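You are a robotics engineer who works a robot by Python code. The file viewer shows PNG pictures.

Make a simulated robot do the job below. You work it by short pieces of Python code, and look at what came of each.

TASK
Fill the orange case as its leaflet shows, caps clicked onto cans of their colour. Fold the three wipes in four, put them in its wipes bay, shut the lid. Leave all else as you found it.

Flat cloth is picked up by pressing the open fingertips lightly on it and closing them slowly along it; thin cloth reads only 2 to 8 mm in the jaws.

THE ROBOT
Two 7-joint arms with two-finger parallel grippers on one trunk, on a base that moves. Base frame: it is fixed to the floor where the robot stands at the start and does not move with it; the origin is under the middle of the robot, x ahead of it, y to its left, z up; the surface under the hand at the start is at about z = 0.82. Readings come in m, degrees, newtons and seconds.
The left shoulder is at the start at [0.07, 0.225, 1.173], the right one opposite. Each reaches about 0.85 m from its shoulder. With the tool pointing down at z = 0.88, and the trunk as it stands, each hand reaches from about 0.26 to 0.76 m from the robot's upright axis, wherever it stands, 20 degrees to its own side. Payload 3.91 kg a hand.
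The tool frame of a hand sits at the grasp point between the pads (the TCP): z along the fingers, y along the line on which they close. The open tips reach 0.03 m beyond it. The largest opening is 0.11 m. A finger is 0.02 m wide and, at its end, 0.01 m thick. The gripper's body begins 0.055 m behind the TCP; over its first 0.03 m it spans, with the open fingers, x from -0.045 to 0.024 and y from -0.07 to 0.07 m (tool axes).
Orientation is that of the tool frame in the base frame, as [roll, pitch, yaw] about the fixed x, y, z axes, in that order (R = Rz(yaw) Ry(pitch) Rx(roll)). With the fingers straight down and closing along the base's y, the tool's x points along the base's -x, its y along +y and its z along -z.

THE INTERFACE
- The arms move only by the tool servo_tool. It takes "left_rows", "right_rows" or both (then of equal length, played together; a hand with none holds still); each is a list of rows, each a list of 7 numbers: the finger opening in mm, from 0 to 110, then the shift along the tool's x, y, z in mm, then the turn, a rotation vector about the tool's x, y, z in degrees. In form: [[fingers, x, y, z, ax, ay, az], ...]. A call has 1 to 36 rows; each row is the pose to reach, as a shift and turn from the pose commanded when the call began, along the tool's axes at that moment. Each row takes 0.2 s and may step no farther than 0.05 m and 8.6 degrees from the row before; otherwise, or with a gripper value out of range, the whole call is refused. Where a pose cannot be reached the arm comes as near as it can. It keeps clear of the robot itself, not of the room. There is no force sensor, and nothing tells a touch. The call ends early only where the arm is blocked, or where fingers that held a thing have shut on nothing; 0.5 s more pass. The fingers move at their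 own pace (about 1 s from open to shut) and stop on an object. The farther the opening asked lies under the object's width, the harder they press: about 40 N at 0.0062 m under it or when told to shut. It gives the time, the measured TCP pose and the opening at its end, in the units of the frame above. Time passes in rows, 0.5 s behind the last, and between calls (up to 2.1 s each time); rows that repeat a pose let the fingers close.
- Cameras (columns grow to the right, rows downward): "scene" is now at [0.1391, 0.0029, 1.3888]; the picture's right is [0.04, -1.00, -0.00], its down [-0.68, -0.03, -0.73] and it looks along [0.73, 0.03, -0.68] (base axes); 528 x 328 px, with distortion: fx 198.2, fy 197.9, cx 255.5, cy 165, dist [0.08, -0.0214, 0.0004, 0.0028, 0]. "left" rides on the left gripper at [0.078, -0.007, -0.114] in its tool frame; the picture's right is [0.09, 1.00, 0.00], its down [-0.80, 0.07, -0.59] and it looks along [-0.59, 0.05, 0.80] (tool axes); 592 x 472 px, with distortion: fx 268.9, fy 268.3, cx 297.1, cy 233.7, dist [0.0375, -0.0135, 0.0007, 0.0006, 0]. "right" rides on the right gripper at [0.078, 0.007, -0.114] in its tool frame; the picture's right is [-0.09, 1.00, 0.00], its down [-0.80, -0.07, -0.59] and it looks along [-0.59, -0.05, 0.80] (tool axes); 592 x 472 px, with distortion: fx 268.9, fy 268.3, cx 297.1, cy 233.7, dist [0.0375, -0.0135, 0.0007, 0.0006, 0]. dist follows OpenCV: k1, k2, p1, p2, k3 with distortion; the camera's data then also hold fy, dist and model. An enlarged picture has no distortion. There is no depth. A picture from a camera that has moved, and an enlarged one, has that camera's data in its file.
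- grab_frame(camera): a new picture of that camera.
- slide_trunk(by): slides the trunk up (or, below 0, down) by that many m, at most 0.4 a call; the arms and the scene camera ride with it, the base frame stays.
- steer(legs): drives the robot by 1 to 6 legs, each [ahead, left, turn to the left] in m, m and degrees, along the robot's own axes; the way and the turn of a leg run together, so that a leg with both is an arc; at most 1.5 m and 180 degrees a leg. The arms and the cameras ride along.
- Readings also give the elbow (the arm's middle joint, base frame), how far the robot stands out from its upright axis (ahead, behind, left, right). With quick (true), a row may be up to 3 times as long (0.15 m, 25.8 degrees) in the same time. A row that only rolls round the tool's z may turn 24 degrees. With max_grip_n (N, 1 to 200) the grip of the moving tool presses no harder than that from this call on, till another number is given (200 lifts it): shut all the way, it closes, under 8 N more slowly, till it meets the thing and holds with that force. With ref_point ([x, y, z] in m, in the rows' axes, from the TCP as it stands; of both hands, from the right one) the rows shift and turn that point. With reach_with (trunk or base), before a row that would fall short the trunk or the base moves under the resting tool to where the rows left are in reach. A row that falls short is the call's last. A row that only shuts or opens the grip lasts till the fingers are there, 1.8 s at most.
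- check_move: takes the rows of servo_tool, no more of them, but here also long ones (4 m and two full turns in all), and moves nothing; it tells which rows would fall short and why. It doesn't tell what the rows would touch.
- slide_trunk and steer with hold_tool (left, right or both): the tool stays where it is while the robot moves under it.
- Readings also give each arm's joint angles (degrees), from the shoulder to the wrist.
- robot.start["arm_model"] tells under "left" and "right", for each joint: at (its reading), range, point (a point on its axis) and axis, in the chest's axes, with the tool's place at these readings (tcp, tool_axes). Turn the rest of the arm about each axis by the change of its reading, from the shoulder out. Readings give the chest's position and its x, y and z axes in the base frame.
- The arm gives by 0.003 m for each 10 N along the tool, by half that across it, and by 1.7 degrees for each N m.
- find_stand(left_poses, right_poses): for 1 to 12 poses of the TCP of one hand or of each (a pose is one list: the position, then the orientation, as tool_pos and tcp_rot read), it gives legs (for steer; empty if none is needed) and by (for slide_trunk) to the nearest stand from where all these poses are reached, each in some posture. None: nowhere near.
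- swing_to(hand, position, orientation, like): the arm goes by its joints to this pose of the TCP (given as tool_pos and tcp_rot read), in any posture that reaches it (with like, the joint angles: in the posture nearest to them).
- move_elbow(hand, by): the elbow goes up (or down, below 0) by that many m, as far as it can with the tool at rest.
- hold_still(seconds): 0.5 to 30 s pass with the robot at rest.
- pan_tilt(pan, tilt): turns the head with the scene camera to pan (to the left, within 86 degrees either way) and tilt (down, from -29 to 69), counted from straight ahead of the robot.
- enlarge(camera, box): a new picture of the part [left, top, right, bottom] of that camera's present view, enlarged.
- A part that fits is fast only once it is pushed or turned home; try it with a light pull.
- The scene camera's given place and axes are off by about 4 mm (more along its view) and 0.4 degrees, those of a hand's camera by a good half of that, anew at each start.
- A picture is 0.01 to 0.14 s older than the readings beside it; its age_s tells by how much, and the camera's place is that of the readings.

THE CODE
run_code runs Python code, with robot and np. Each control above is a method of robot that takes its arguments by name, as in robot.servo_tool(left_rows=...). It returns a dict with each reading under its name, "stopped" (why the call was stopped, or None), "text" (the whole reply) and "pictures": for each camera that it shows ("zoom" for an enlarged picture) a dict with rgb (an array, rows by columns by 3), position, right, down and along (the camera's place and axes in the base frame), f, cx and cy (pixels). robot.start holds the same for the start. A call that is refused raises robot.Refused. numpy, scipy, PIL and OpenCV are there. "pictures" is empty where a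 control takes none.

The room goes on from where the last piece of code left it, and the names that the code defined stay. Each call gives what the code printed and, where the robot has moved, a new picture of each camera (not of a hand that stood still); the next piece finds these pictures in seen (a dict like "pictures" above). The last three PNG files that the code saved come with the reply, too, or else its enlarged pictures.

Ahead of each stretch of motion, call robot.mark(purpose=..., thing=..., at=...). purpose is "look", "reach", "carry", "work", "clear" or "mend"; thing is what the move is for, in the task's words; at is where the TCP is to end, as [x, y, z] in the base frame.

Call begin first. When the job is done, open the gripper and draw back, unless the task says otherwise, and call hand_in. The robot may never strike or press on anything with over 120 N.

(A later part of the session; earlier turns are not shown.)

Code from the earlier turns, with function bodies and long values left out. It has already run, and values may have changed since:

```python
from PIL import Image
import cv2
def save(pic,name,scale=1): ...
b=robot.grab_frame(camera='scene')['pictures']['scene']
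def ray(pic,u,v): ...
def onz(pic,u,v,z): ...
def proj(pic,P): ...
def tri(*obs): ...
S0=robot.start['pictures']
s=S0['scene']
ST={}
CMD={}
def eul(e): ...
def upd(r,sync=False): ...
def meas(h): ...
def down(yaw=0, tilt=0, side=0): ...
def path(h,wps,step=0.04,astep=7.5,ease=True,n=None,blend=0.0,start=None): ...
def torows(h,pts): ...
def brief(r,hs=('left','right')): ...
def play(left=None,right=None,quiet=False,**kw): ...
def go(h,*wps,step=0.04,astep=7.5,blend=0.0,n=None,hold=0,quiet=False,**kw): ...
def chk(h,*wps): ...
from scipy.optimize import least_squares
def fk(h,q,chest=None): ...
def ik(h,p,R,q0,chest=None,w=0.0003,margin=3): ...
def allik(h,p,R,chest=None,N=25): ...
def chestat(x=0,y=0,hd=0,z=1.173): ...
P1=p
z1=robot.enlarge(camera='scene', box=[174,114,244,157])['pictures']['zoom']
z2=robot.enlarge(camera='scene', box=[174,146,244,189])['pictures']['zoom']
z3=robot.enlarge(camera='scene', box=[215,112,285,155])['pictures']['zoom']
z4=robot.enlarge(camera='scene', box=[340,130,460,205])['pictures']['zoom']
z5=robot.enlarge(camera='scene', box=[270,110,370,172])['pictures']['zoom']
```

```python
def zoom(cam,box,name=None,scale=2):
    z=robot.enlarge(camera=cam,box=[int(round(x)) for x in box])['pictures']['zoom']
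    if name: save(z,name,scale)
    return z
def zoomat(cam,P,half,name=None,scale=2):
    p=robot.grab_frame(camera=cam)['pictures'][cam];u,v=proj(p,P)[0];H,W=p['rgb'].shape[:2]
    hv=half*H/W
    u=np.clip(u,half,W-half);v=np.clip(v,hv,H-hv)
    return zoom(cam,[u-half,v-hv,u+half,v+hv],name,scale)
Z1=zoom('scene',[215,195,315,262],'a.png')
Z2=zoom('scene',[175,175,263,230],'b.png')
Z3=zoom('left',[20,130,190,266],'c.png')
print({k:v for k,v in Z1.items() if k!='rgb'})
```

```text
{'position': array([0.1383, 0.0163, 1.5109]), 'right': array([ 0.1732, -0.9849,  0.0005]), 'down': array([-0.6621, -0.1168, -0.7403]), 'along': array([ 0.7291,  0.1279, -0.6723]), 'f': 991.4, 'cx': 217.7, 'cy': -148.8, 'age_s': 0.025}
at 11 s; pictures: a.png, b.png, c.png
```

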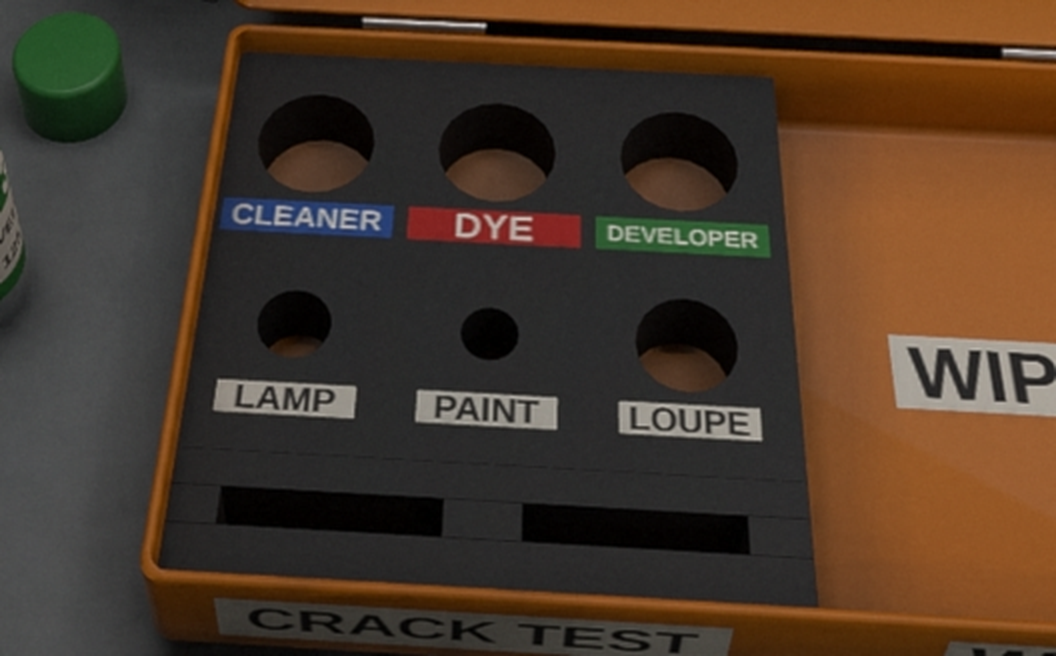

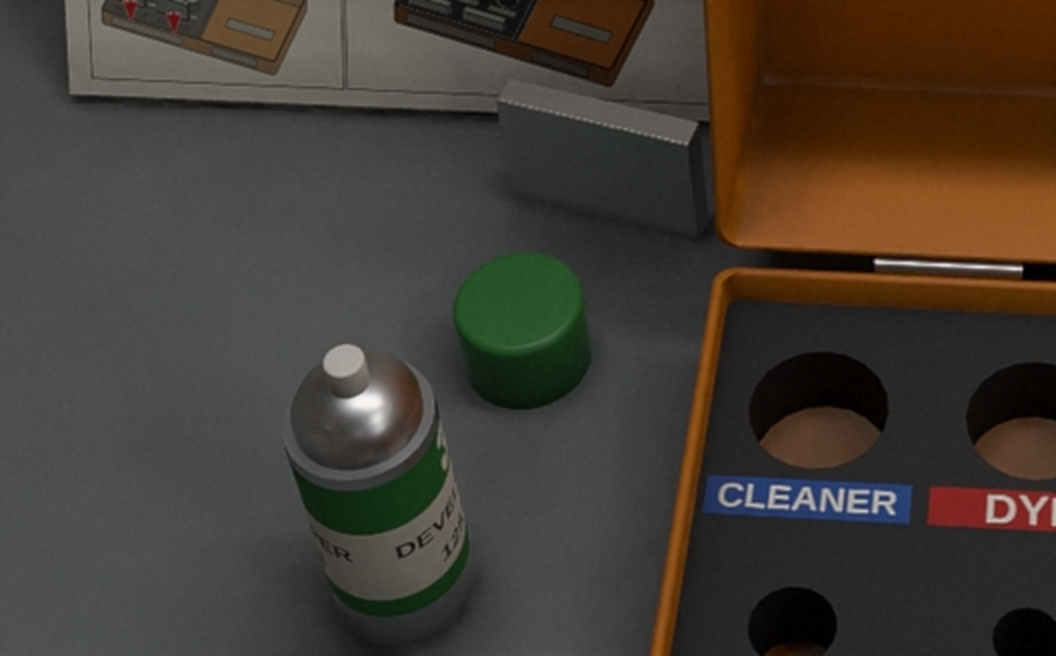

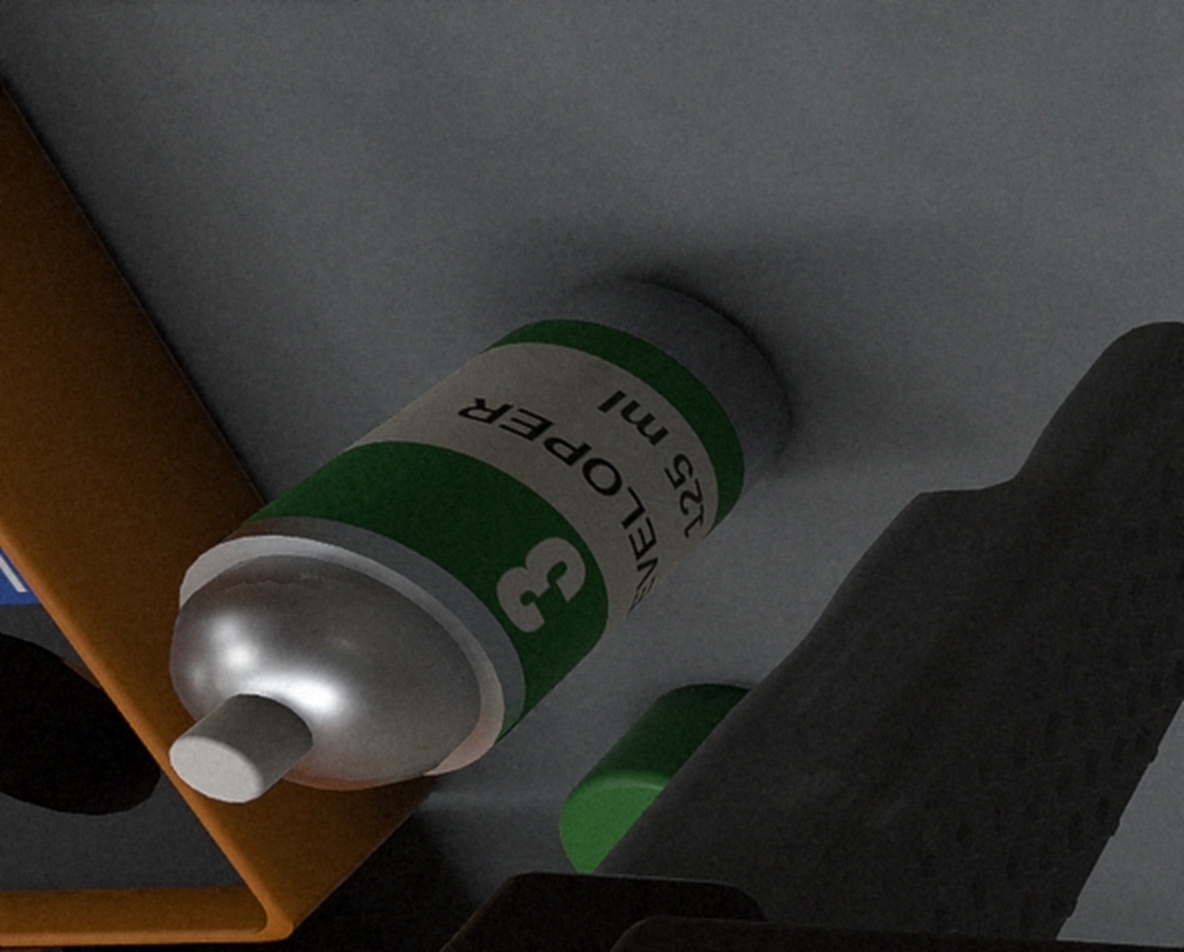

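```python
def px(z,u,v,s=2): return (z,(u+0.5)/s-0.5,(v+0.5)/s-0.5)
def crop(pic,box,name,scale=5):
    im=Image.fromarray(pic['rgb']).crop(box);im=im.resize((im.width*scale,im.height*scale),Image.BICUBIC);im.save(name)
print('nozzle',tri(px(Z2,344,360),px(Z3,216,767)))
print('nozzle',tri(px(Z2,344,360),px(Z3,216,767),(S0['left'],393.5,191)))
holes=dict(clean=(316,143),dye=(497,152),dev=(680,161),lamp=(294,324),paint=(489,333),loupe=(687,345))
L0=S0['left']
print('lamp',tri(px(Z1,294,324),(L0,258.5,139.5)))
print('paint',tri(px(Z1,489,333),(L0,192.7,141.5)))
print('loupe',tri(px(Z1,687,345),(L0,126.7,142.5)))
print('clean',tri(px(Z1,316,143),(L0,265,202.5)))
for k,(u,v) in holes.items(): print(k,onz(*px(Z1,u,v),0.851))
for nm,a,b_ in(('dev',(621,161),(738,161)),('lamp',(258,324),(332,324)),('paint',(460,333),(519,333)),('loupe',(636,345),(738,345)),('slot',(219,505),(443,517)),('slotw',(443,499),(443,536))):
    print(nm,np.linalg.norm(onz(*px(Z1,*a),0.851)-onz(*px(Z1,*b_),0.851)))
print('can d',np.linalg.norm(onz(*px(Z2,285,428),0.915)-onz(*px(Z2,441,412),0.915)))
print('cap d',np.linalg.norm(onz(*px(Z2,454,312),0.855)-onz(*px(Z2,585,295),0.855)),onz(*px(Z2,519,302),0.855))
crop(L0,(60,40,420,260),'a.png',3)
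```

```text
nozzle (array([0.5253, 0.2678, 0.9404]), [3.5, 3.5])
nozzle (array([0.5252, 0.2661, 0.9386]), [2.9, 4.9, 3.4])
lamp (array([0.5157, 0.1339, 0.8452]), [2.7, 2.7])
paint (array([0.5222, 0.0618, 0.8511]), [3.3, 3.3])
loupe (array([ 0.5298, -0.0099,  0.8523]), [3.5, 3.5])
clean (array([0.5918, 0.1428, 0.8525]), [3.1, 3.1])
clean [0.5892 0.1437 0.851 ]
dye [0.5975 0.0722 0.851 ]
dev [0.6058 0.0004 0.851 ]
lamp [0.51   0.1344 0.851 ]
paint [0.5188 0.0631 0.851 ]
loupe [ 0.5266 -0.0088  0.851 ]
dev 0.04617992397278462
lamp 0.027235840816090918
paint 0.0216370063839244
loupe 0.03722665314410556
slot 0.07681555782652781
slotw 0.012916154629001881
can d 0.045735142655804764
cap d 0.0444569716617331 [0.6118 0.2536 0.855 ]
at 11 s; pictures: a.png
```

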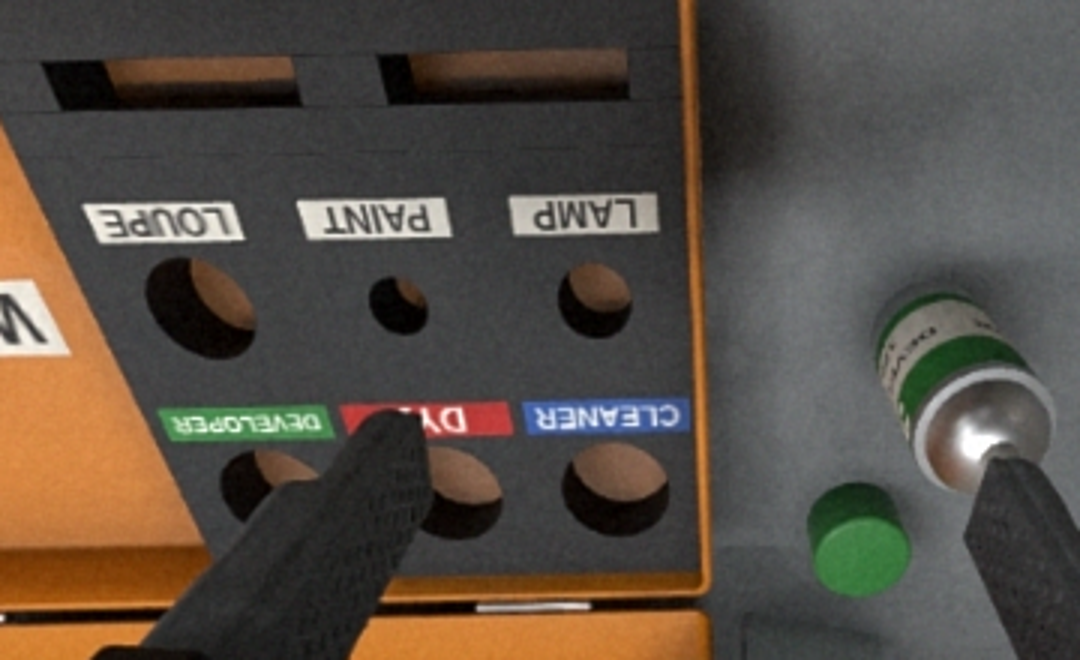

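```python
YAW=6.6
def snap(cam,name=None,scale=2):
    p=robot.grab_frame(camera=cam)['pictures'][cam]
    if cam!='scene': p['tool']=meas(cam)
    if name: save(p,name,scale)
    return p
_zoom=zoom
def zoom(cam,box,name=None,scale=2):
    z=_zoom(cam,box,name,scale)
    if cam!='scene': z['tool']=meas(cam)
    z['cam']=cam
    return z
Z3['tool']=meas('left');Z3['cam']='left'
L0['tool']=(np.array(robot.start['left_tool_pos']),eul(robot.start['left_tcp_rot']));L0['cam']='left'
L1=snap('left');L1['cam']='left'
robot.mark(purpose='reach',thing='green developer can',at=[0.526,0.268,0.905])
r=go('left',([0.526,0.268,0.985],down(YAW),80))
L2=snap('left');L2['cam']='left'
Z4=zoomat('left',[0.526,0.268,0.9],70,'a.png')
Z5=zoom('left',[0,20,240,211],'b.png')
print(L2['position'],L2['tool'][1].inv().apply(L2['position']-L2['tool'][0]))
```

```text
t=14.0 stopped=None
  left: [0.525, 0.2686, 0.9864] [-179.8, 0.0, -173.5] w=0.0789 cmd=[0.526 0.268 0.985] q=[108.8, 42.4, -126.1, 90.6, -66.4, 13.4, 143.1]
[0.4493 0.2542 1.1002] [ 0.0768 -0.0061 -0.1138]
at 14 s; pictures: scene, left, a.png, b.png
```

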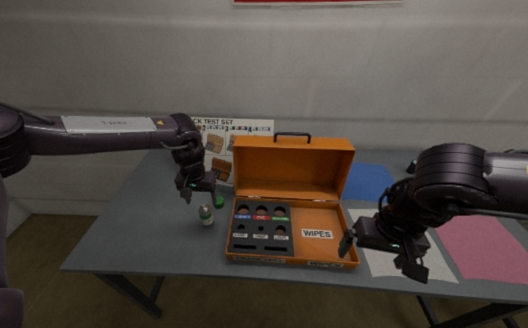

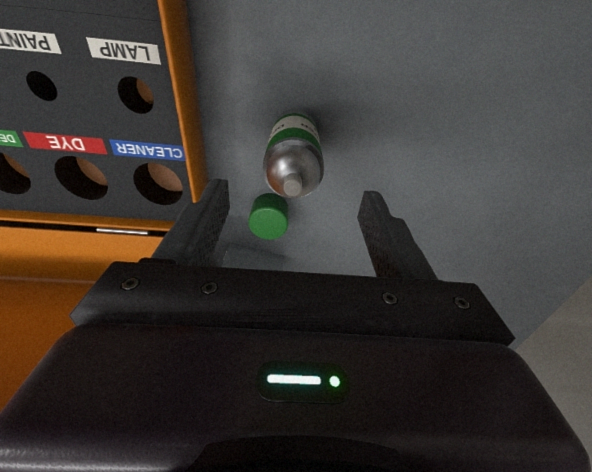

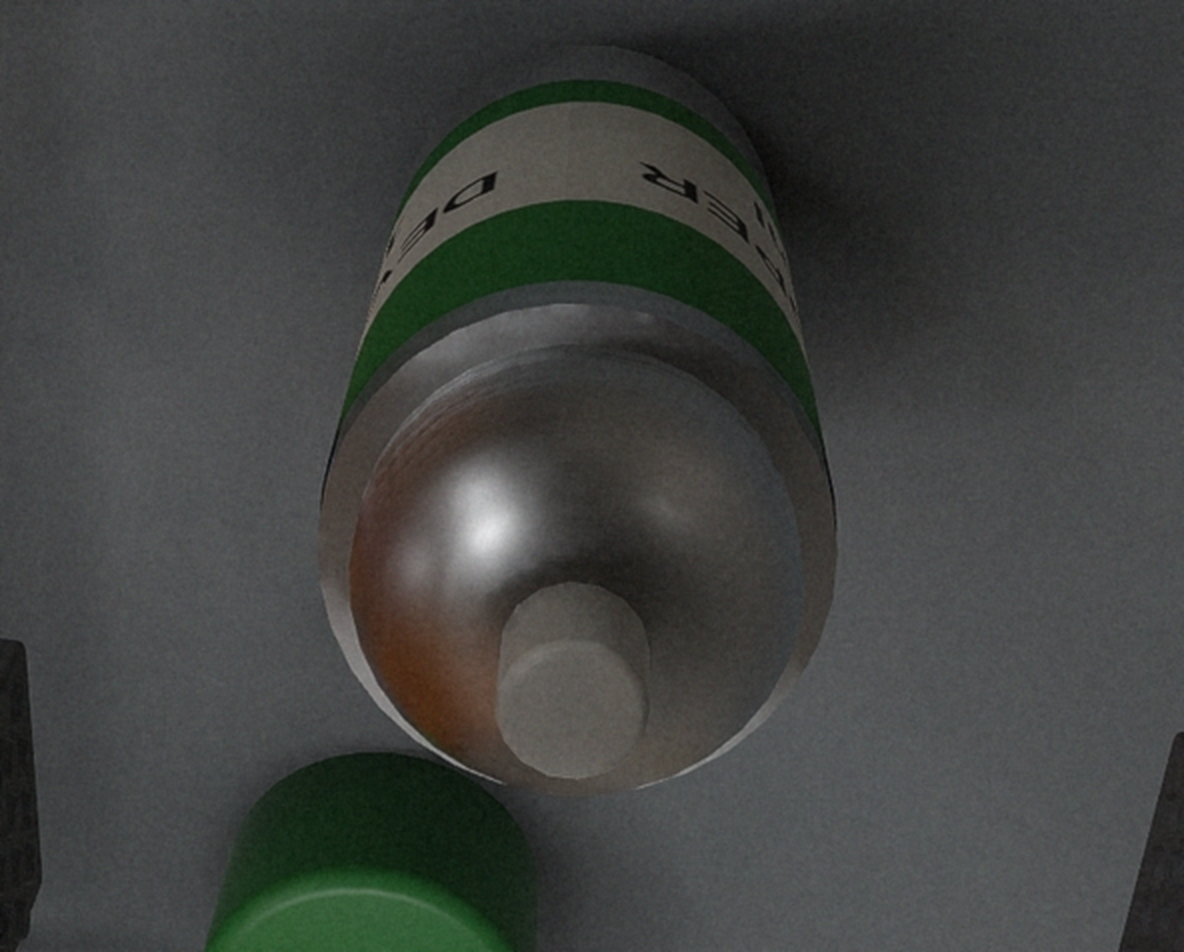

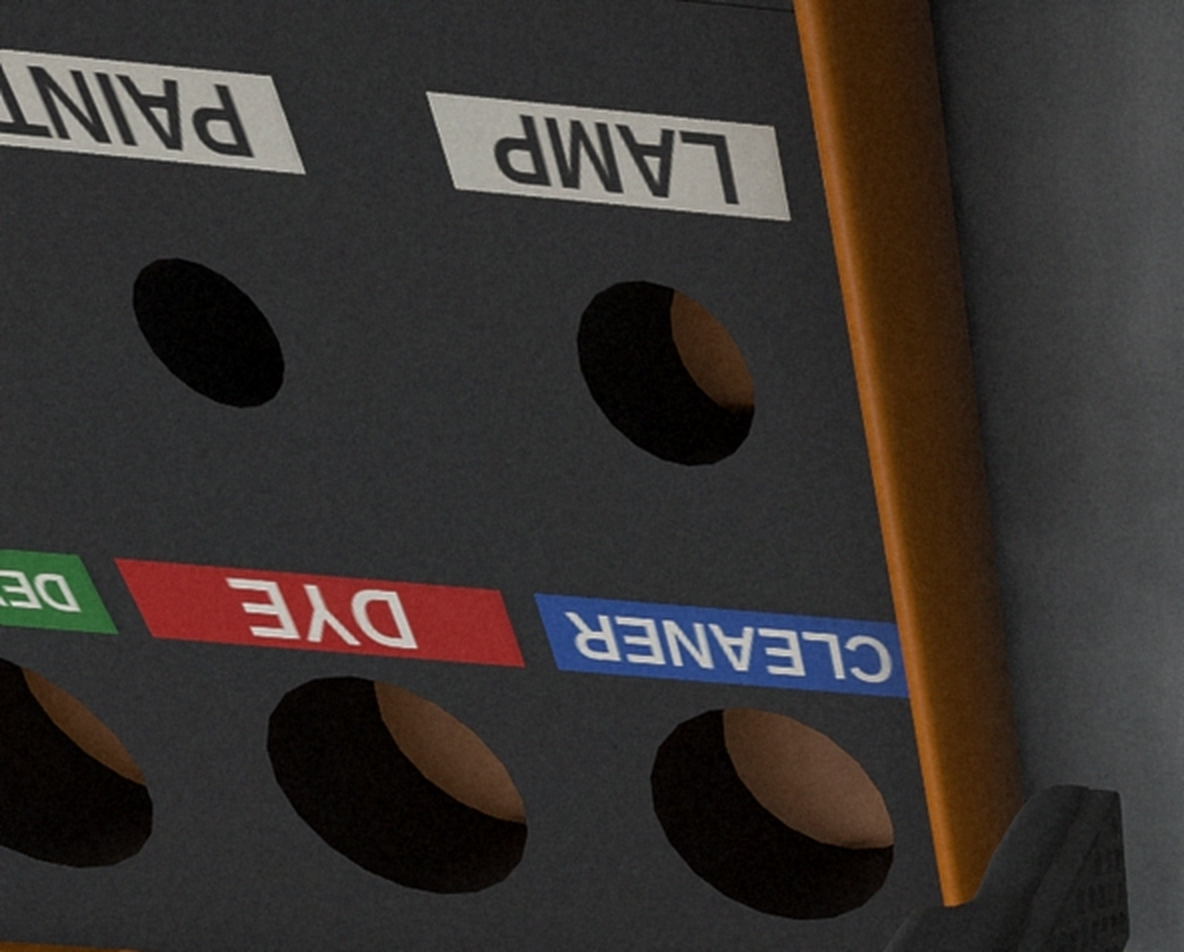

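```python
from scipy.ndimage import map_coordinates, gaussian_filter
def circ(c,r,a):
    a=np.radians(np.asarray(a,float));return np.stack([c[0]+r*np.cos(a),c[1]+r*np.sin(a),np.full_like(a,c[2])],1)
def edges(pic,P,win=6,sig=1.0,thr=2.0,sign=0,wts=None):
    """P: Nx3 polyline. search along image normal for the strongest colour edge"""
    uv=proj(pic,P);t=np.gradient(uv,axis=0);t/=np.linalg.norm(t,axis=1)[:,None]+1e-9;n=np.stack([t[:,1],-t[:,0]],1)
    im=np.sqrt(pic['rgb'].astype(float))*12
    im=np.stack([gaussian_filter(im[...,k],sig) for k in range(3)],-1);H,W=im.shape[:2]
    ss=np.arange(-win,win+0.01,0.25);out=[]
    for p,nn,tt in zip(uv,n,t):
        if not(win<p[0]<W-1-win and win<p[1]<H-1-win): continue
        prof=0
        for d in(-1.5,0,1.5):
            q=p[None]+ss[:,None]*nn[None]+d*tt[None]
            prof=prof+np.stack([map_coordinates(im[...,k],[q[:,1],q[:,0]],order=1) for k in range(3)],1)/3
        g=np.linalg.norm(np.gradient(prof,0.25,axis=0),axis=1);g=gaussian_filter(g,1.5)
        i=np.argmax(g)
        if g[i]<thr or i in(0,len(g)-1): continue
        out.append(p+ss[i]*nn)
    return np.array(out)
def rays(pic,uv):
    f=pic['f']; fy=pic.get('fy',f) or f
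    K=np.array([[f,0,pic['cx']],[0,fy,pic['cy']],[0,0,1.]]);d=pic.get('dist',None)
    if d is None: d=np.zeros(5)
    p=cv2.undistortPoints(np.array(uv,float)[:,None,:],K,np.array(d,float))[:,0]
    r=p[:,:1]*np.array(pic['right'])+p[:,1:]*np.array(pic['down'])+np.array(pic['along'])
    return np.array(pic['position'],float),r
def toz(pic,uv,z):
    o,r=rays(pic,uv);return o+r*((z-o[2])/r[:,2])[:,None]
def fitc(pic,c,r,a=(0,360),free='xyr',wins=(10,4,2),thr=2.0,n=90,ret=False):
    c=np.array(c,float);aa=np.linspace(a[0],a[1],n)
    for w in wins:
        E=edges(pic,circ(c,r,aa),w,thr=thr)
        def un(x):
            cc=c.copy();rr=r;cc[:2]=x[:2]
            if free=='xyr': rr=x[2]
            if free=='xyz': cc[2]=x[2]
            return cc,rr
        def f(x):
            cc,rr=un(x);Q=toz(pic,E,cc[2]);return (np.linalg.norm(Q[:,:2]-cc[:2],axis=1)-rr)*1000
        x0=list(c[:2])+([r] if free=='xyr' else [c[2]] if free=='xyz' else [])
        s=least_squares(f,x0,loss='cauchy',f_scale=0.25,x_scale=0.001);c,r=un(s.x)
    ok=np.abs(s.fun)<0.5
    if ret: return c,r,E[ok]
    return np.round(c,4),round(r,5),int(ok.sum()),round(float(np.median(np.abs(s.fun))),2)
def over(pic,curves,name,scale=2,pts=None):
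    im=cv2.resize(pic['rgb'],None,fx=scale,fy=scale,interpolation=cv2.INTER_CUBIC).copy()
    cols=[(255,255,0),(0,255,255),(255,0,255),(0,255,0),(255,80,80)]
    for i,P in enumerate(curves):
        uv=(proj(pic,P)+0.5)*scale-0.5
        if len(uv)==1: cv2.drawMarker(im,tuple(int(round(x)) for x in uv[0]),cols[i%5],cv2.MARKER_CROSS,12,1)
        else: cv2.polylines(im,[np.round(np.clip(uv,-1e4,1e4)*16).astype(np.int32)],False,cols[i%5],1,cv2.LINE_AA,4)
    Image.fromarray(im).save(name)
A=np.linspace(0,360,73)
print('nozzle',tri(px(Z4,571,709),px(Z3,216,767)))
H={}
for k,(u,v),r in(('lamp',(666,373),0.0136),('paint',(208,333),0.0108),('dye',(397,784),0.023),('clean',(772,814),0.023)):
    c=onz(*px(Z5,u,v),0.851);f1=fitc(Z5,c,r);
    c0=onz(L0,*dict(lamp=(258.5,139.5),paint=(192.7,141.5),dye=(211,204),clean=(265,202.5))[k],0.851)
    f0=fitc(L0,c0,r,wins=(4,2,1.5))
    f2=fitc(Z1,onz(*px(Z1,*holes[k]),0.851),r)
    print(k,f1,f0,f2)
    print('   tri',tri((Z5,*proj(Z5,f1[0])[0]),(L0,*proj(L0,f0[0])[0])))
```

```text
nozzle (array([0.5289, 0.2671, 0.9414]), [0.1, 0.1])
lamp (array([0.5178, 0.1315, 0.851 ]), np.float64(0.01384), 90, 0.04) (array([0.5168, 0.1321, 0.851 ]), np.float64(0.01351), 86, 0.01) (array([0.5104, 0.1345, 0.851 ]), np.float64(0.01335), 85, 0.07)
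   tri (array([0.517 , 0.1321, 0.8519]), [0.5, 0.5])
paint (array([0.5264, 0.0588, 0.851 ]), np.float64(0.0108), 90, 0.03) (array([0.5256, 0.0595, 0.851 ]), np.float64(0.01019), 81, 0.04) (array([0.5187, 0.0631, 0.851 ]), np.float64(0.01027), 90, 0.04)
   tri (array([0.5256, 0.0597, 0.852 ]), [0.4, 0.4])
dye (array([0.607 , 0.0685, 0.851 ]), np.float64(0.02339), 90, 0.06) (array([0.6059, 0.0694, 0.851 ]), np.float64(0.02292), 64, 0.32) (array([0.5978, 0.0724, 0.851 ]), np.float64(0.02288), 90, 0.03)
   tri (array([0.6055, 0.0698, 0.8525]), [0.4, 0.4])
clean (array([0.5983, 0.1411, 0.851 ]), np.float64(0.02339), 90, 0.06) (array([0.5972, 0.1416, 0.851 ]), np.float64(0.023), 86, 0.04) (array([0.5895, 0.1439, 0.851 ]), np.float64(0.0229), 89, 0.04)
   tri (array([0.5971, 0.1417, 0.852 ]), [0.5, 0.5])
at 14 s; pictures: none, as the robot has not moved
```

```python
for z in (0.912,0.915,0.918):
    print(z,fitc(Z4,[0.529,0.267,z],0.022,a=(70,290),wins=(12,4,2),thr=1.0), fitc(Z3,[0.529,0.267,z],0.022,a=(20,200),wins=(10,4,2),thr=1.0))
print(fitc(Z4,[0.529,0.267,0.9414],0.0055,wins=(6,3,2),thr=0.8),fitc(Z3,[0.529,0.267,0.9414],0.0055,wins=(6,3,2),thr=0.8))
cs=[circ([0.529,0.267,0.915],0.022,A),circ([0.529,0.267,0.82],0.022,A),circ([0.529,0.267,0.9414],0.0055,A)]
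over(Z4,cs,'a.png');over(Z3,cs,'b.png')
ZF=zoom('left',[180,140,420,331],'c.png')
p,R=meas('left');w=ST['left_width']
cur=[]
for sg in(-1,1):
    cur.append(p+R.apply([[0.01,sg*w/2,0.0],[0.01,sg*w/2,0.03],[-0.01,sg*w/2,0.03],[-0.01,sg*w/2,0.0]]))
over(ZF,cur,'c.png')
```

```text
0.912 (array([0.5297, 0.2673, 0.912 ]), np.float64(0.02271), 85, 0.04) (array([0.531, 0.265, 0.912]), np.float64(0.02265), 90, 0.02)
0.915 (array([0.5284, 0.2671, 0.915 ]), np.float64(0.02235), 85, 0.04) (array([0.5287, 0.2678, 0.915 ]), np.float64(0.02237), 90, 0.03)
0.918 (array([0.5271, 0.2668, 0.918 ]), np.float64(0.02199), 85, 0.04) (array([0.5276, 0.2674, 0.918 ]), np.float64(0.02218), 53, 0.19)
(array([0.5288, 0.2669, 0.9414]), np.float64(0.00577), 86, 0.09) (array([0.5296, 0.2667, 0.9414]), np.float64(0.00588), 88, 0.05)
at 14 s; pictures: a.png, b.png, c.png
```

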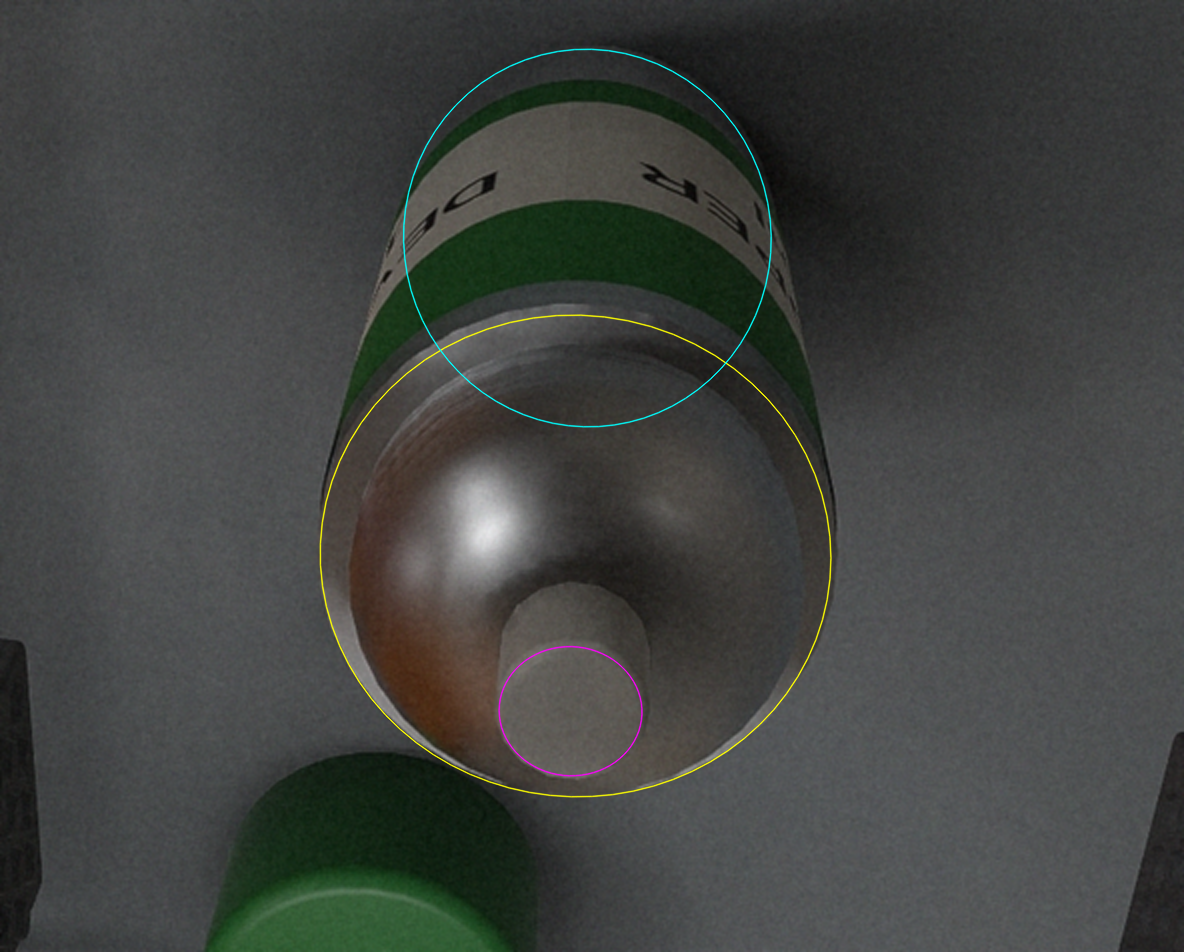

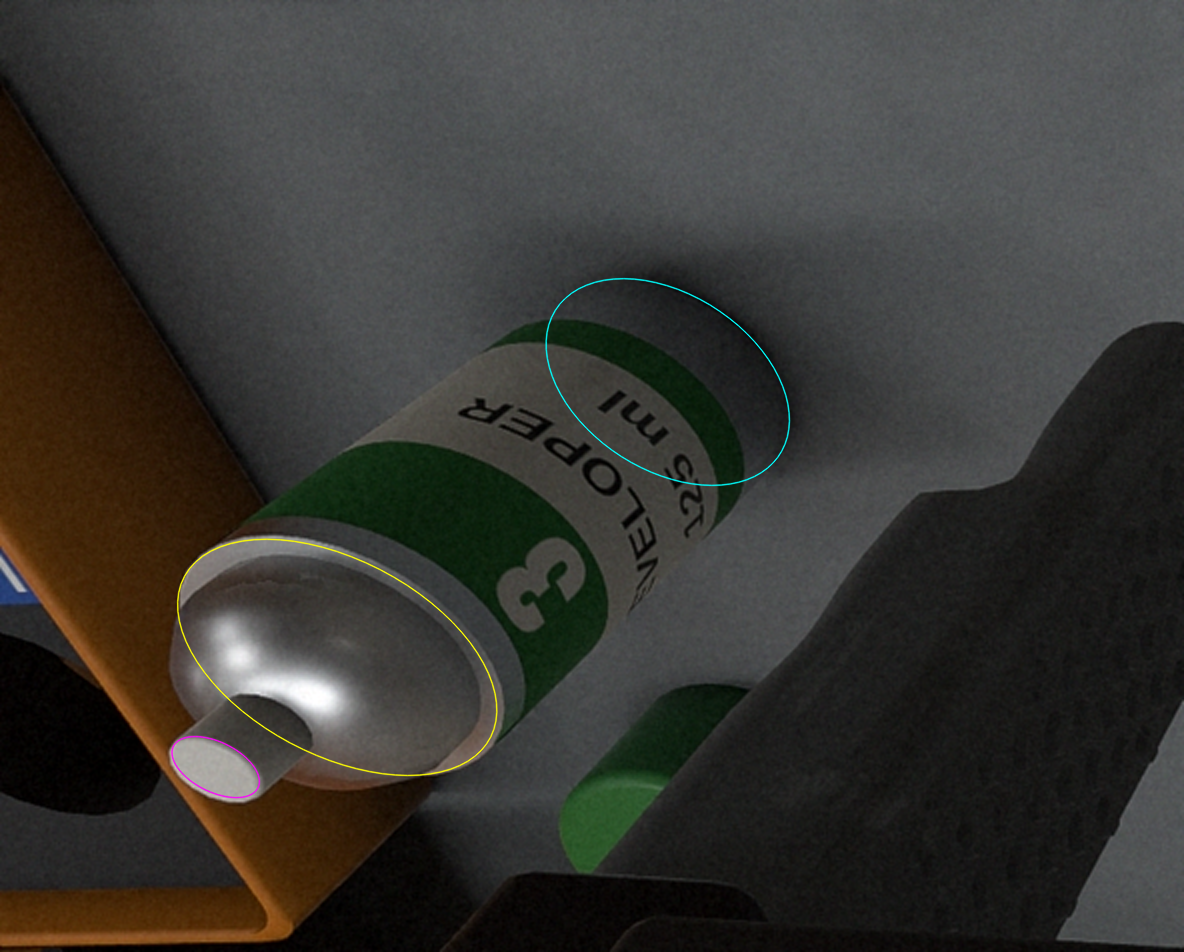

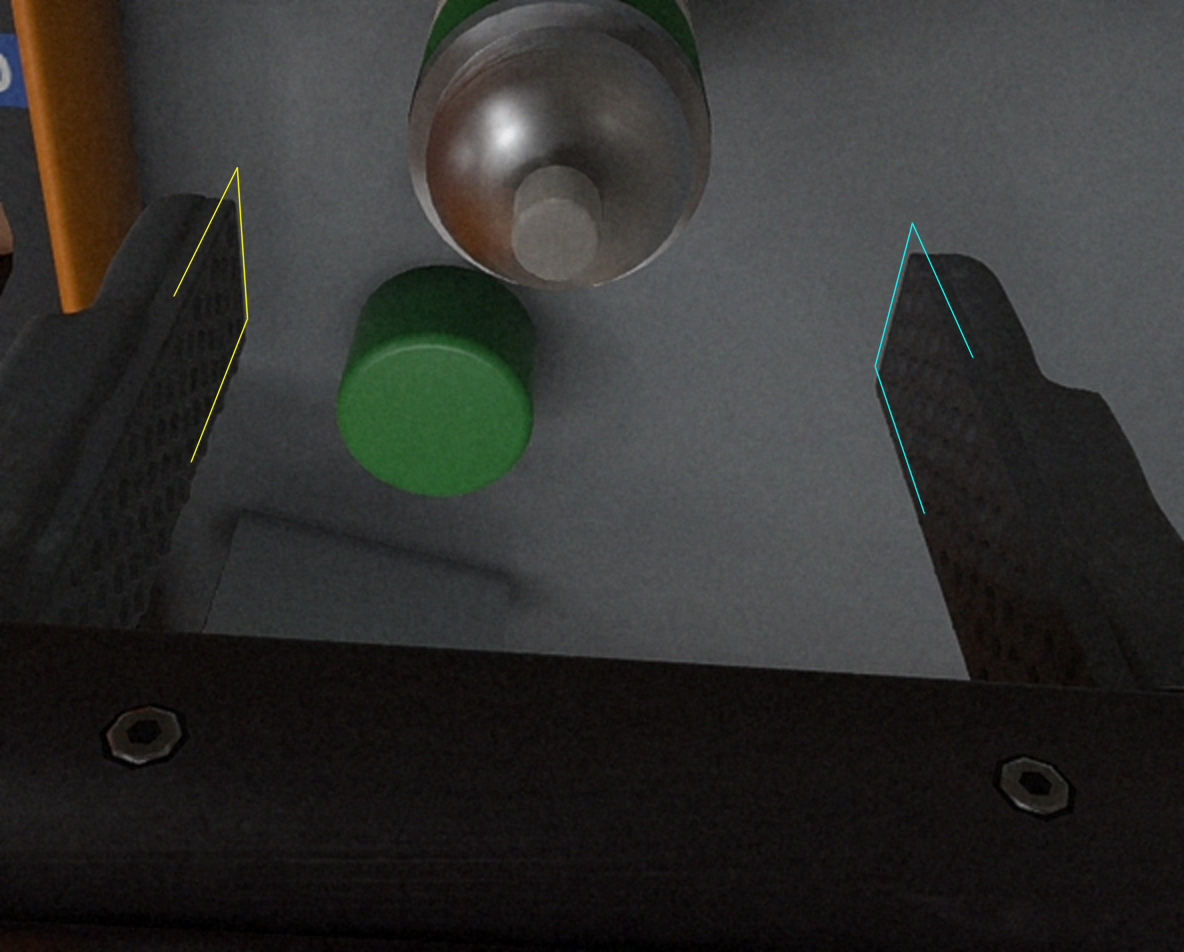

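```python
def grip(h,w,n=1,**kw):
    p,R=CMD[h];return play(**{h:[(p,R,w)]*n},**kw)
r=go('left',([0.527,0.2668,0.903],down(YAW),66),step=0.03)
r=grip('left',30,max_grip_n=30)
G1=zoom('left',[177,20,417,211],'a.png')
```

```text
t=15.4 stopped=None
  left: [0.5258, 0.2672, 0.9049] [180.0, 0.2, -173.6] w=0.0651 cmd=[0.527  0.2668 0.903 ] q=[95.9, 40.4, -123.6, 84.1, -60.5, 7.0, 140.6]
t=16.6 stopped=None
  left: [0.5257, 0.2677, 0.9047] [180.0, 0.0, -173.6] w=0.0442 cmd=[0.527  0.2668 0.903 ] q=[95.8, 40.5, -123.5, 83.9, -60.6, 7.2, 140.5]
at 17 s; pictures: scene, left, a.png
```

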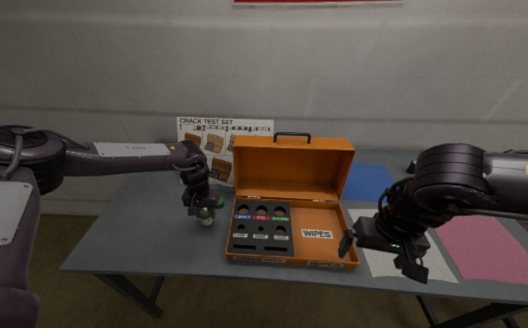

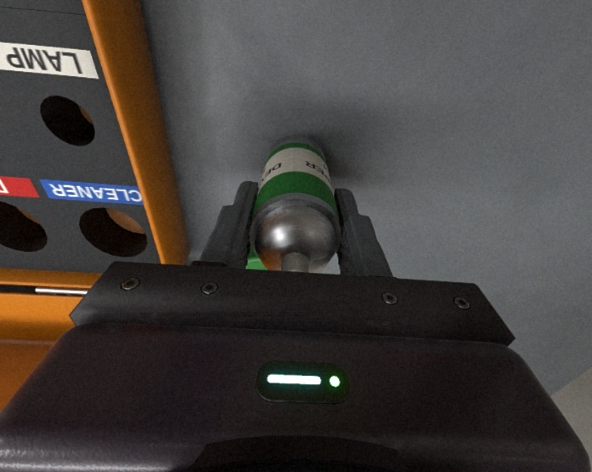

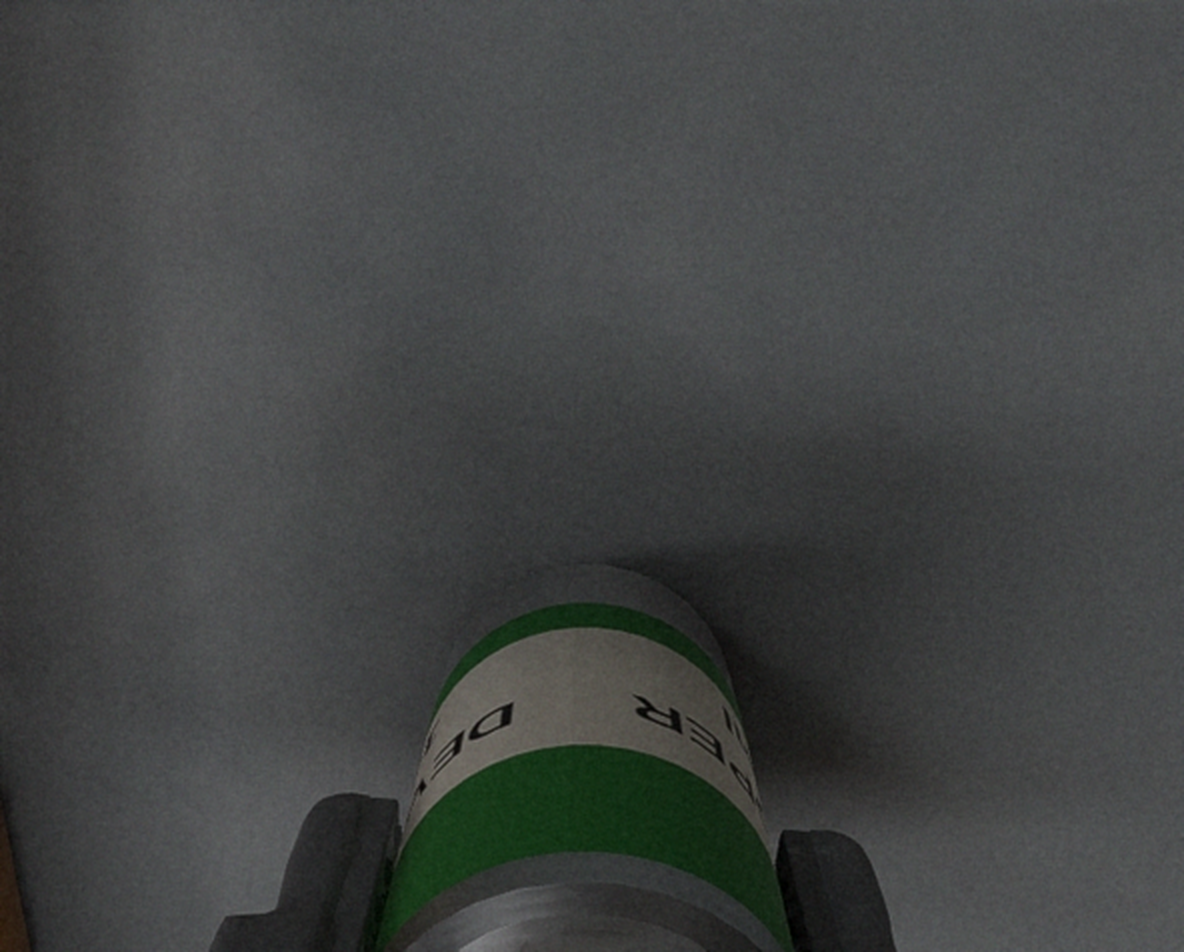

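```python
RC=0.02235
def zof(pic,u,v,c,r):
    o,d=ray(pic,u,v);a=d[:2]@d[:2];b_=2*d[:2]@(o[:2]-c[:2]);cc=(o[:2]-c[:2])@(o[:2]-c[:2])-r*r
    t=(-b_-np.sqrt(b_*b_-4*a*cc))/(2*a);return (o+t*d)[2]
c0=np.array([0.5286,0.2672])
bz=[zof(*px(Z4,585,v),c0,RC) for v in(45,80,102,200,281,304)];print(np.array(bz))
for z in bz[1:]:
    print(round(z,4),fitc(Z4,[*c0,z],RC,a=(130,240),free='xy',wins=(4,2)),fitc(G1,[*c0,z],RC,a=(130,240),free='xy',wins=(6,3,2)))
for p in (L0,L1,L2,Z4,G1): print(p['tool'][1].inv().apply(p['position']-p['tool'][0]),p['tool'][1].inv().apply(p['along']))
robot.mark(purpose='carry',thing='green developer can',at=[0.611,-0.003,0.907])
CMD['left']=meas('left')
r=go('left',([0.526,0.267,0.975],down(YAW)),([0.59,0.05,0.975],),([0.611,-0.003,0.96],),([0.611,-0.003,0.947],),blend=0.8,step=0.035)
G2=zoom('left',[177,50,417,241],'a.png')
```

```text
[0.8213 0.8381 0.8478 0.8844 0.9084 0.9144]
0.8381 (array([0.5285, 0.267 , 0.8381]), 0.02235, 85, 0.02) (array([0.5287, 0.268 , 0.8381]), 0.02235, 90, 0.07)
0.8478 (array([0.5285, 0.2671, 0.8478]), 0.02235, 90, 0.06) (array([0.5287, 0.2681, 0.8478]), 0.02235, 90, 0.08)
0.8844 (array([0.5285, 0.2671, 0.8844]), 0.02235, 90, 0.05) (array([0.5289, 0.2682, 0.8844]), 0.02235, 90, 0.07)
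0.9084 (array([0.5285, 0.2671, 0.9084]), 0.02235, 90, 0.06) (array([0.5289, 0.2682, 0.9084]), 0.02235, 86, 0.06)
0.9144 (array([0.5286, 0.267 , 0.9144]), 0.02235, 83, 0.04) (array([0.5289, 0.2681, 0.9144]), 0.02235, 72, 0.04)
[ 0.0768 -0.006  -0.1139] [-0.5925  0.0527  0.8038]
[ 0.0769 -0.006  -0.114 ] [-0.5928  0.0529  0.8036]
[ 0.0768 -0.0061 -0.1138] [-0.5932  0.0538  0.8032]
[ 0.0768 -0.0061 -0.1138] [-0.5932  0.0538  0.8032]
[ 0.077  -0.0061 -0.1139] [-0.5934  0.0525  0.8032]
t=20.2 stopped=None
  left: [0.6122, -0.0037, 0.9479] [-180.0, 0.2, -173.1] w=0.0442 cmd=[ 0.611 -0.003  0.947] q=[90.3, -13.1, -125.0, 32.7, -69.2, 28.8, 148.1]
at 20 s; pictures: scene, left, a.png
```

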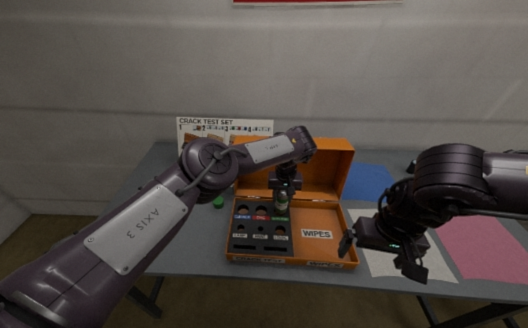

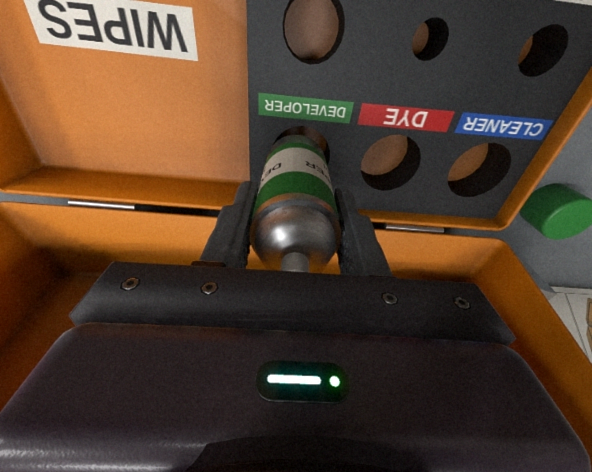

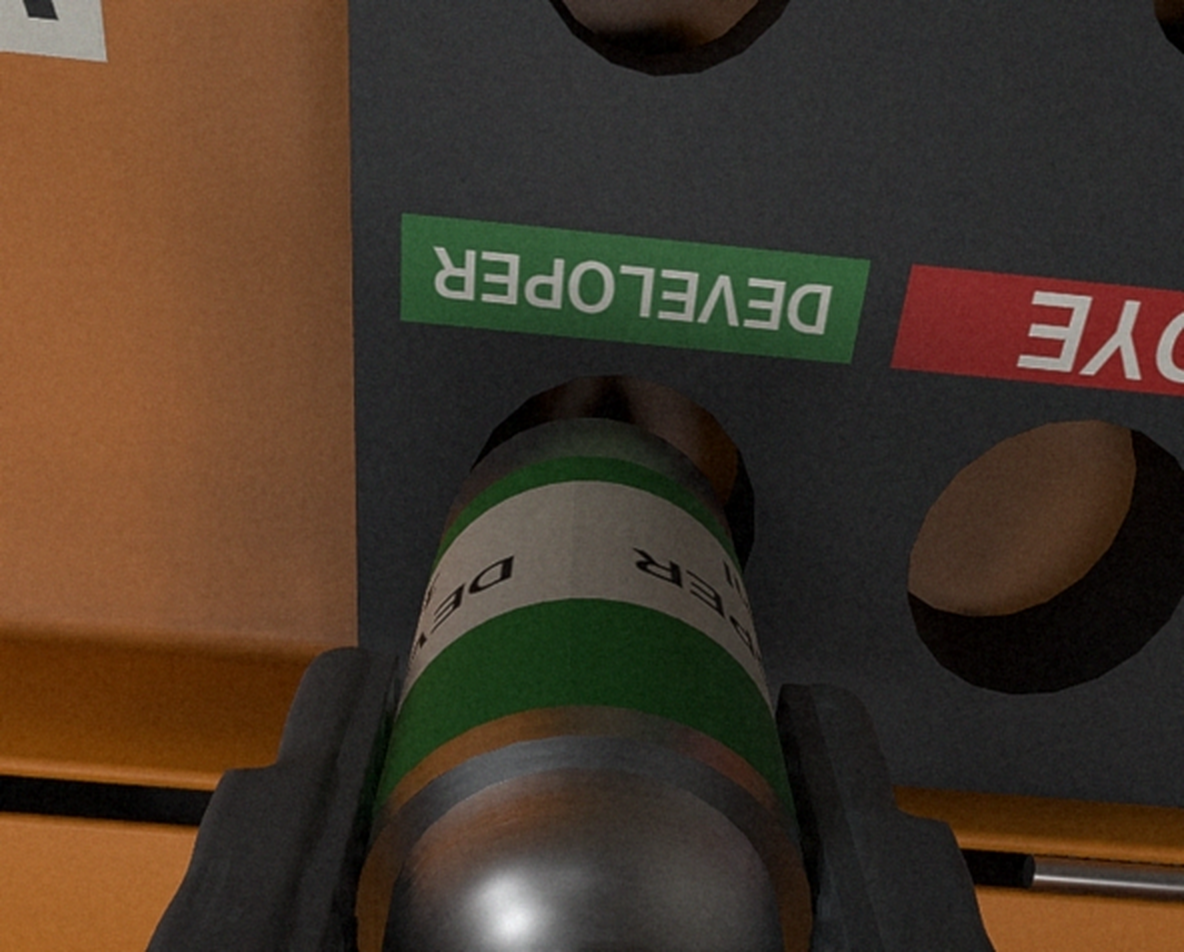

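```python
ZF_=0.852
def camrel(pic,P):
    M=np.array([pic['right'],pic['down'],pic['along']]);return M@(np.array(P)-pic['position'])
def camabs(pic,c):
    M=np.array([pic['right'],pic['down'],pic['along']]);return pic['position']+np.linalg.solve(M,c)
footc=camrel(G1,[0.5286,0.268,0.8213]);topc=camrel(G1,[0.5289,0.2682,0.9144])
foot=camabs(G2,footc);top=camabs(G2,topc);print(foot,top)
G2w=zoom('left',[230,0,592,288])
print('dev',fitc(G2,[0.614,-0.002,ZF_],0.0233,a=(110,235),free='xy',wins=(10,4,2)))
print('dye',fitc(G2w,[0.606,0.069,ZF_],0.0233),'clean',fitc(G2w,[0.597,0.141,ZF_],0.0233),'paint',fitc(G2w,[0.526,0.06,ZF_],0.0108),'lamp',fitc(G2w,[0.517,0.132,ZF_],0.0138),'loupe',fitc(G2w,[0.534,-0.012,ZF_],0.019))
dz=foot[2]-0.8213
for z in bz[:5]: print(fitc(G2,[*foot[:2],z+dz],RC,a=(130,240),free='xy',wins=(4,2)))
```

```text
[ 0.6152 -0.0031  0.8646] [ 0.6154 -0.003   0.9577]
dev (array([0.6131, 0.0001, 0.852 ]), 0.0233, 90, 0.08)
dye (array([0.6045, 0.0725, 0.852 ]), np.float64(0.0234), 90, 0.08) clean (array([0.5958, 0.145 , 0.852 ]), np.float64(0.02339), 90, 0.02) paint (array([0.5238, 0.063 , 0.852 ]), np.float64(0.01084), 90, 0.03) lamp (array([0.5152, 0.1356, 0.852 ]), np.float64(0.01384), 89, 0.04) loupe (array([ 0.5332, -0.0116,  0.852 ]), np.float64(0.01706), 53, 0.12)
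(array([ 0.6153, -0.0032,  0.8646]), 0.02235, 88, 0.06)
(array([ 0.6154, -0.0032,  0.8814]), 0.02235, 79, 0.05)
(array([ 0.6153, -0.003 ,  0.8911]), 0.02235, 89, 0.08)
(array([ 0.6154, -0.003 ,  0.9276]), 0.02235, 90, 0.07)
(array([ 0.6154, -0.003 ,  0.9517]), 0.02235, 90, 0.06)
at 20 s; pictures: 044_zoom.png
```

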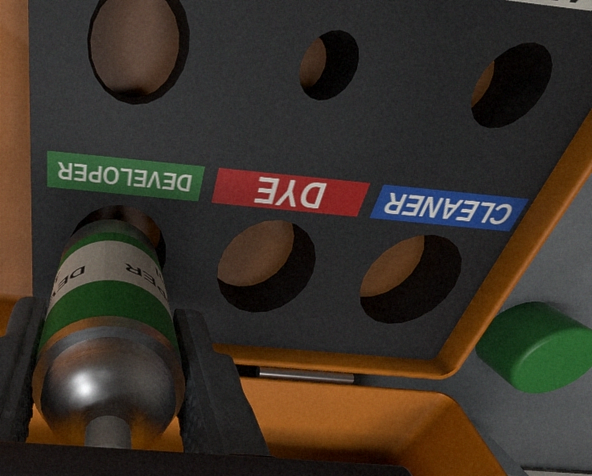

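```python
ZF_=0.8545
def rel(h,d,g=None,R=None,**kw):
    return go(h,(CMD[h][0]+np.array(d,float),R,g),**kw)
hd=fitc(G2,[0.612,0.0,ZF_],0.0231,a=(110,235),free='xy',wins=(10,4,2));print(hd)
d=hd[0]-np.array([0.6153,-0.0031,0.8646]);d[2]=-0.007;print(d)
r=rel('left',d,n=2,hold=1)
G3=zoom('left',[240,100,360,196],'a.png')
foot=camabs(G3,footc);print(foot,camabs(G3,topc))
print('dev',fitc(G3,[0.612,0.0,ZF_],0.0231,a=(130,230),free='xy',wins=(6,4,2)))
G3w=zoom('left',[230,0,592,288])
print('dye',fitc(G3w,[0.604,0.072,ZF_],0.0231),'clean',fitc(G3w,[0.595,0.143,ZF_],0.0231))
```

```text
(array([ 0.6122, -0.0002,  0.8545]), 0.0231, 90, 0.08)
[-0.0031  0.0029 -0.007 ]
t=21.1 stopped=None
  left: [0.6087, -0.0004, 0.9403] [179.9, 0.1, -173.2] w=0.0442 cmd=[ 0.6079 -0.0001  0.94  ] q=[89.9, -11.5, -123.8, 35.0, -68.7, 26.7, 148.6]
[0.6118 0.0001 0.8568] [0.612  0.0001 0.9499]
dev (array([ 0.6123, -0.0003,  0.8545]), 0.0231, 87, 0.07)
dye (array([0.6036, 0.0711, 0.8545]), np.float64(0.0231), 89, 0.02) clean (array([0.5951, 0.1428, 0.8545]), np.float64(0.02309), 90, 0.03)
at 21 s; pictures: scene, left, a.png
```

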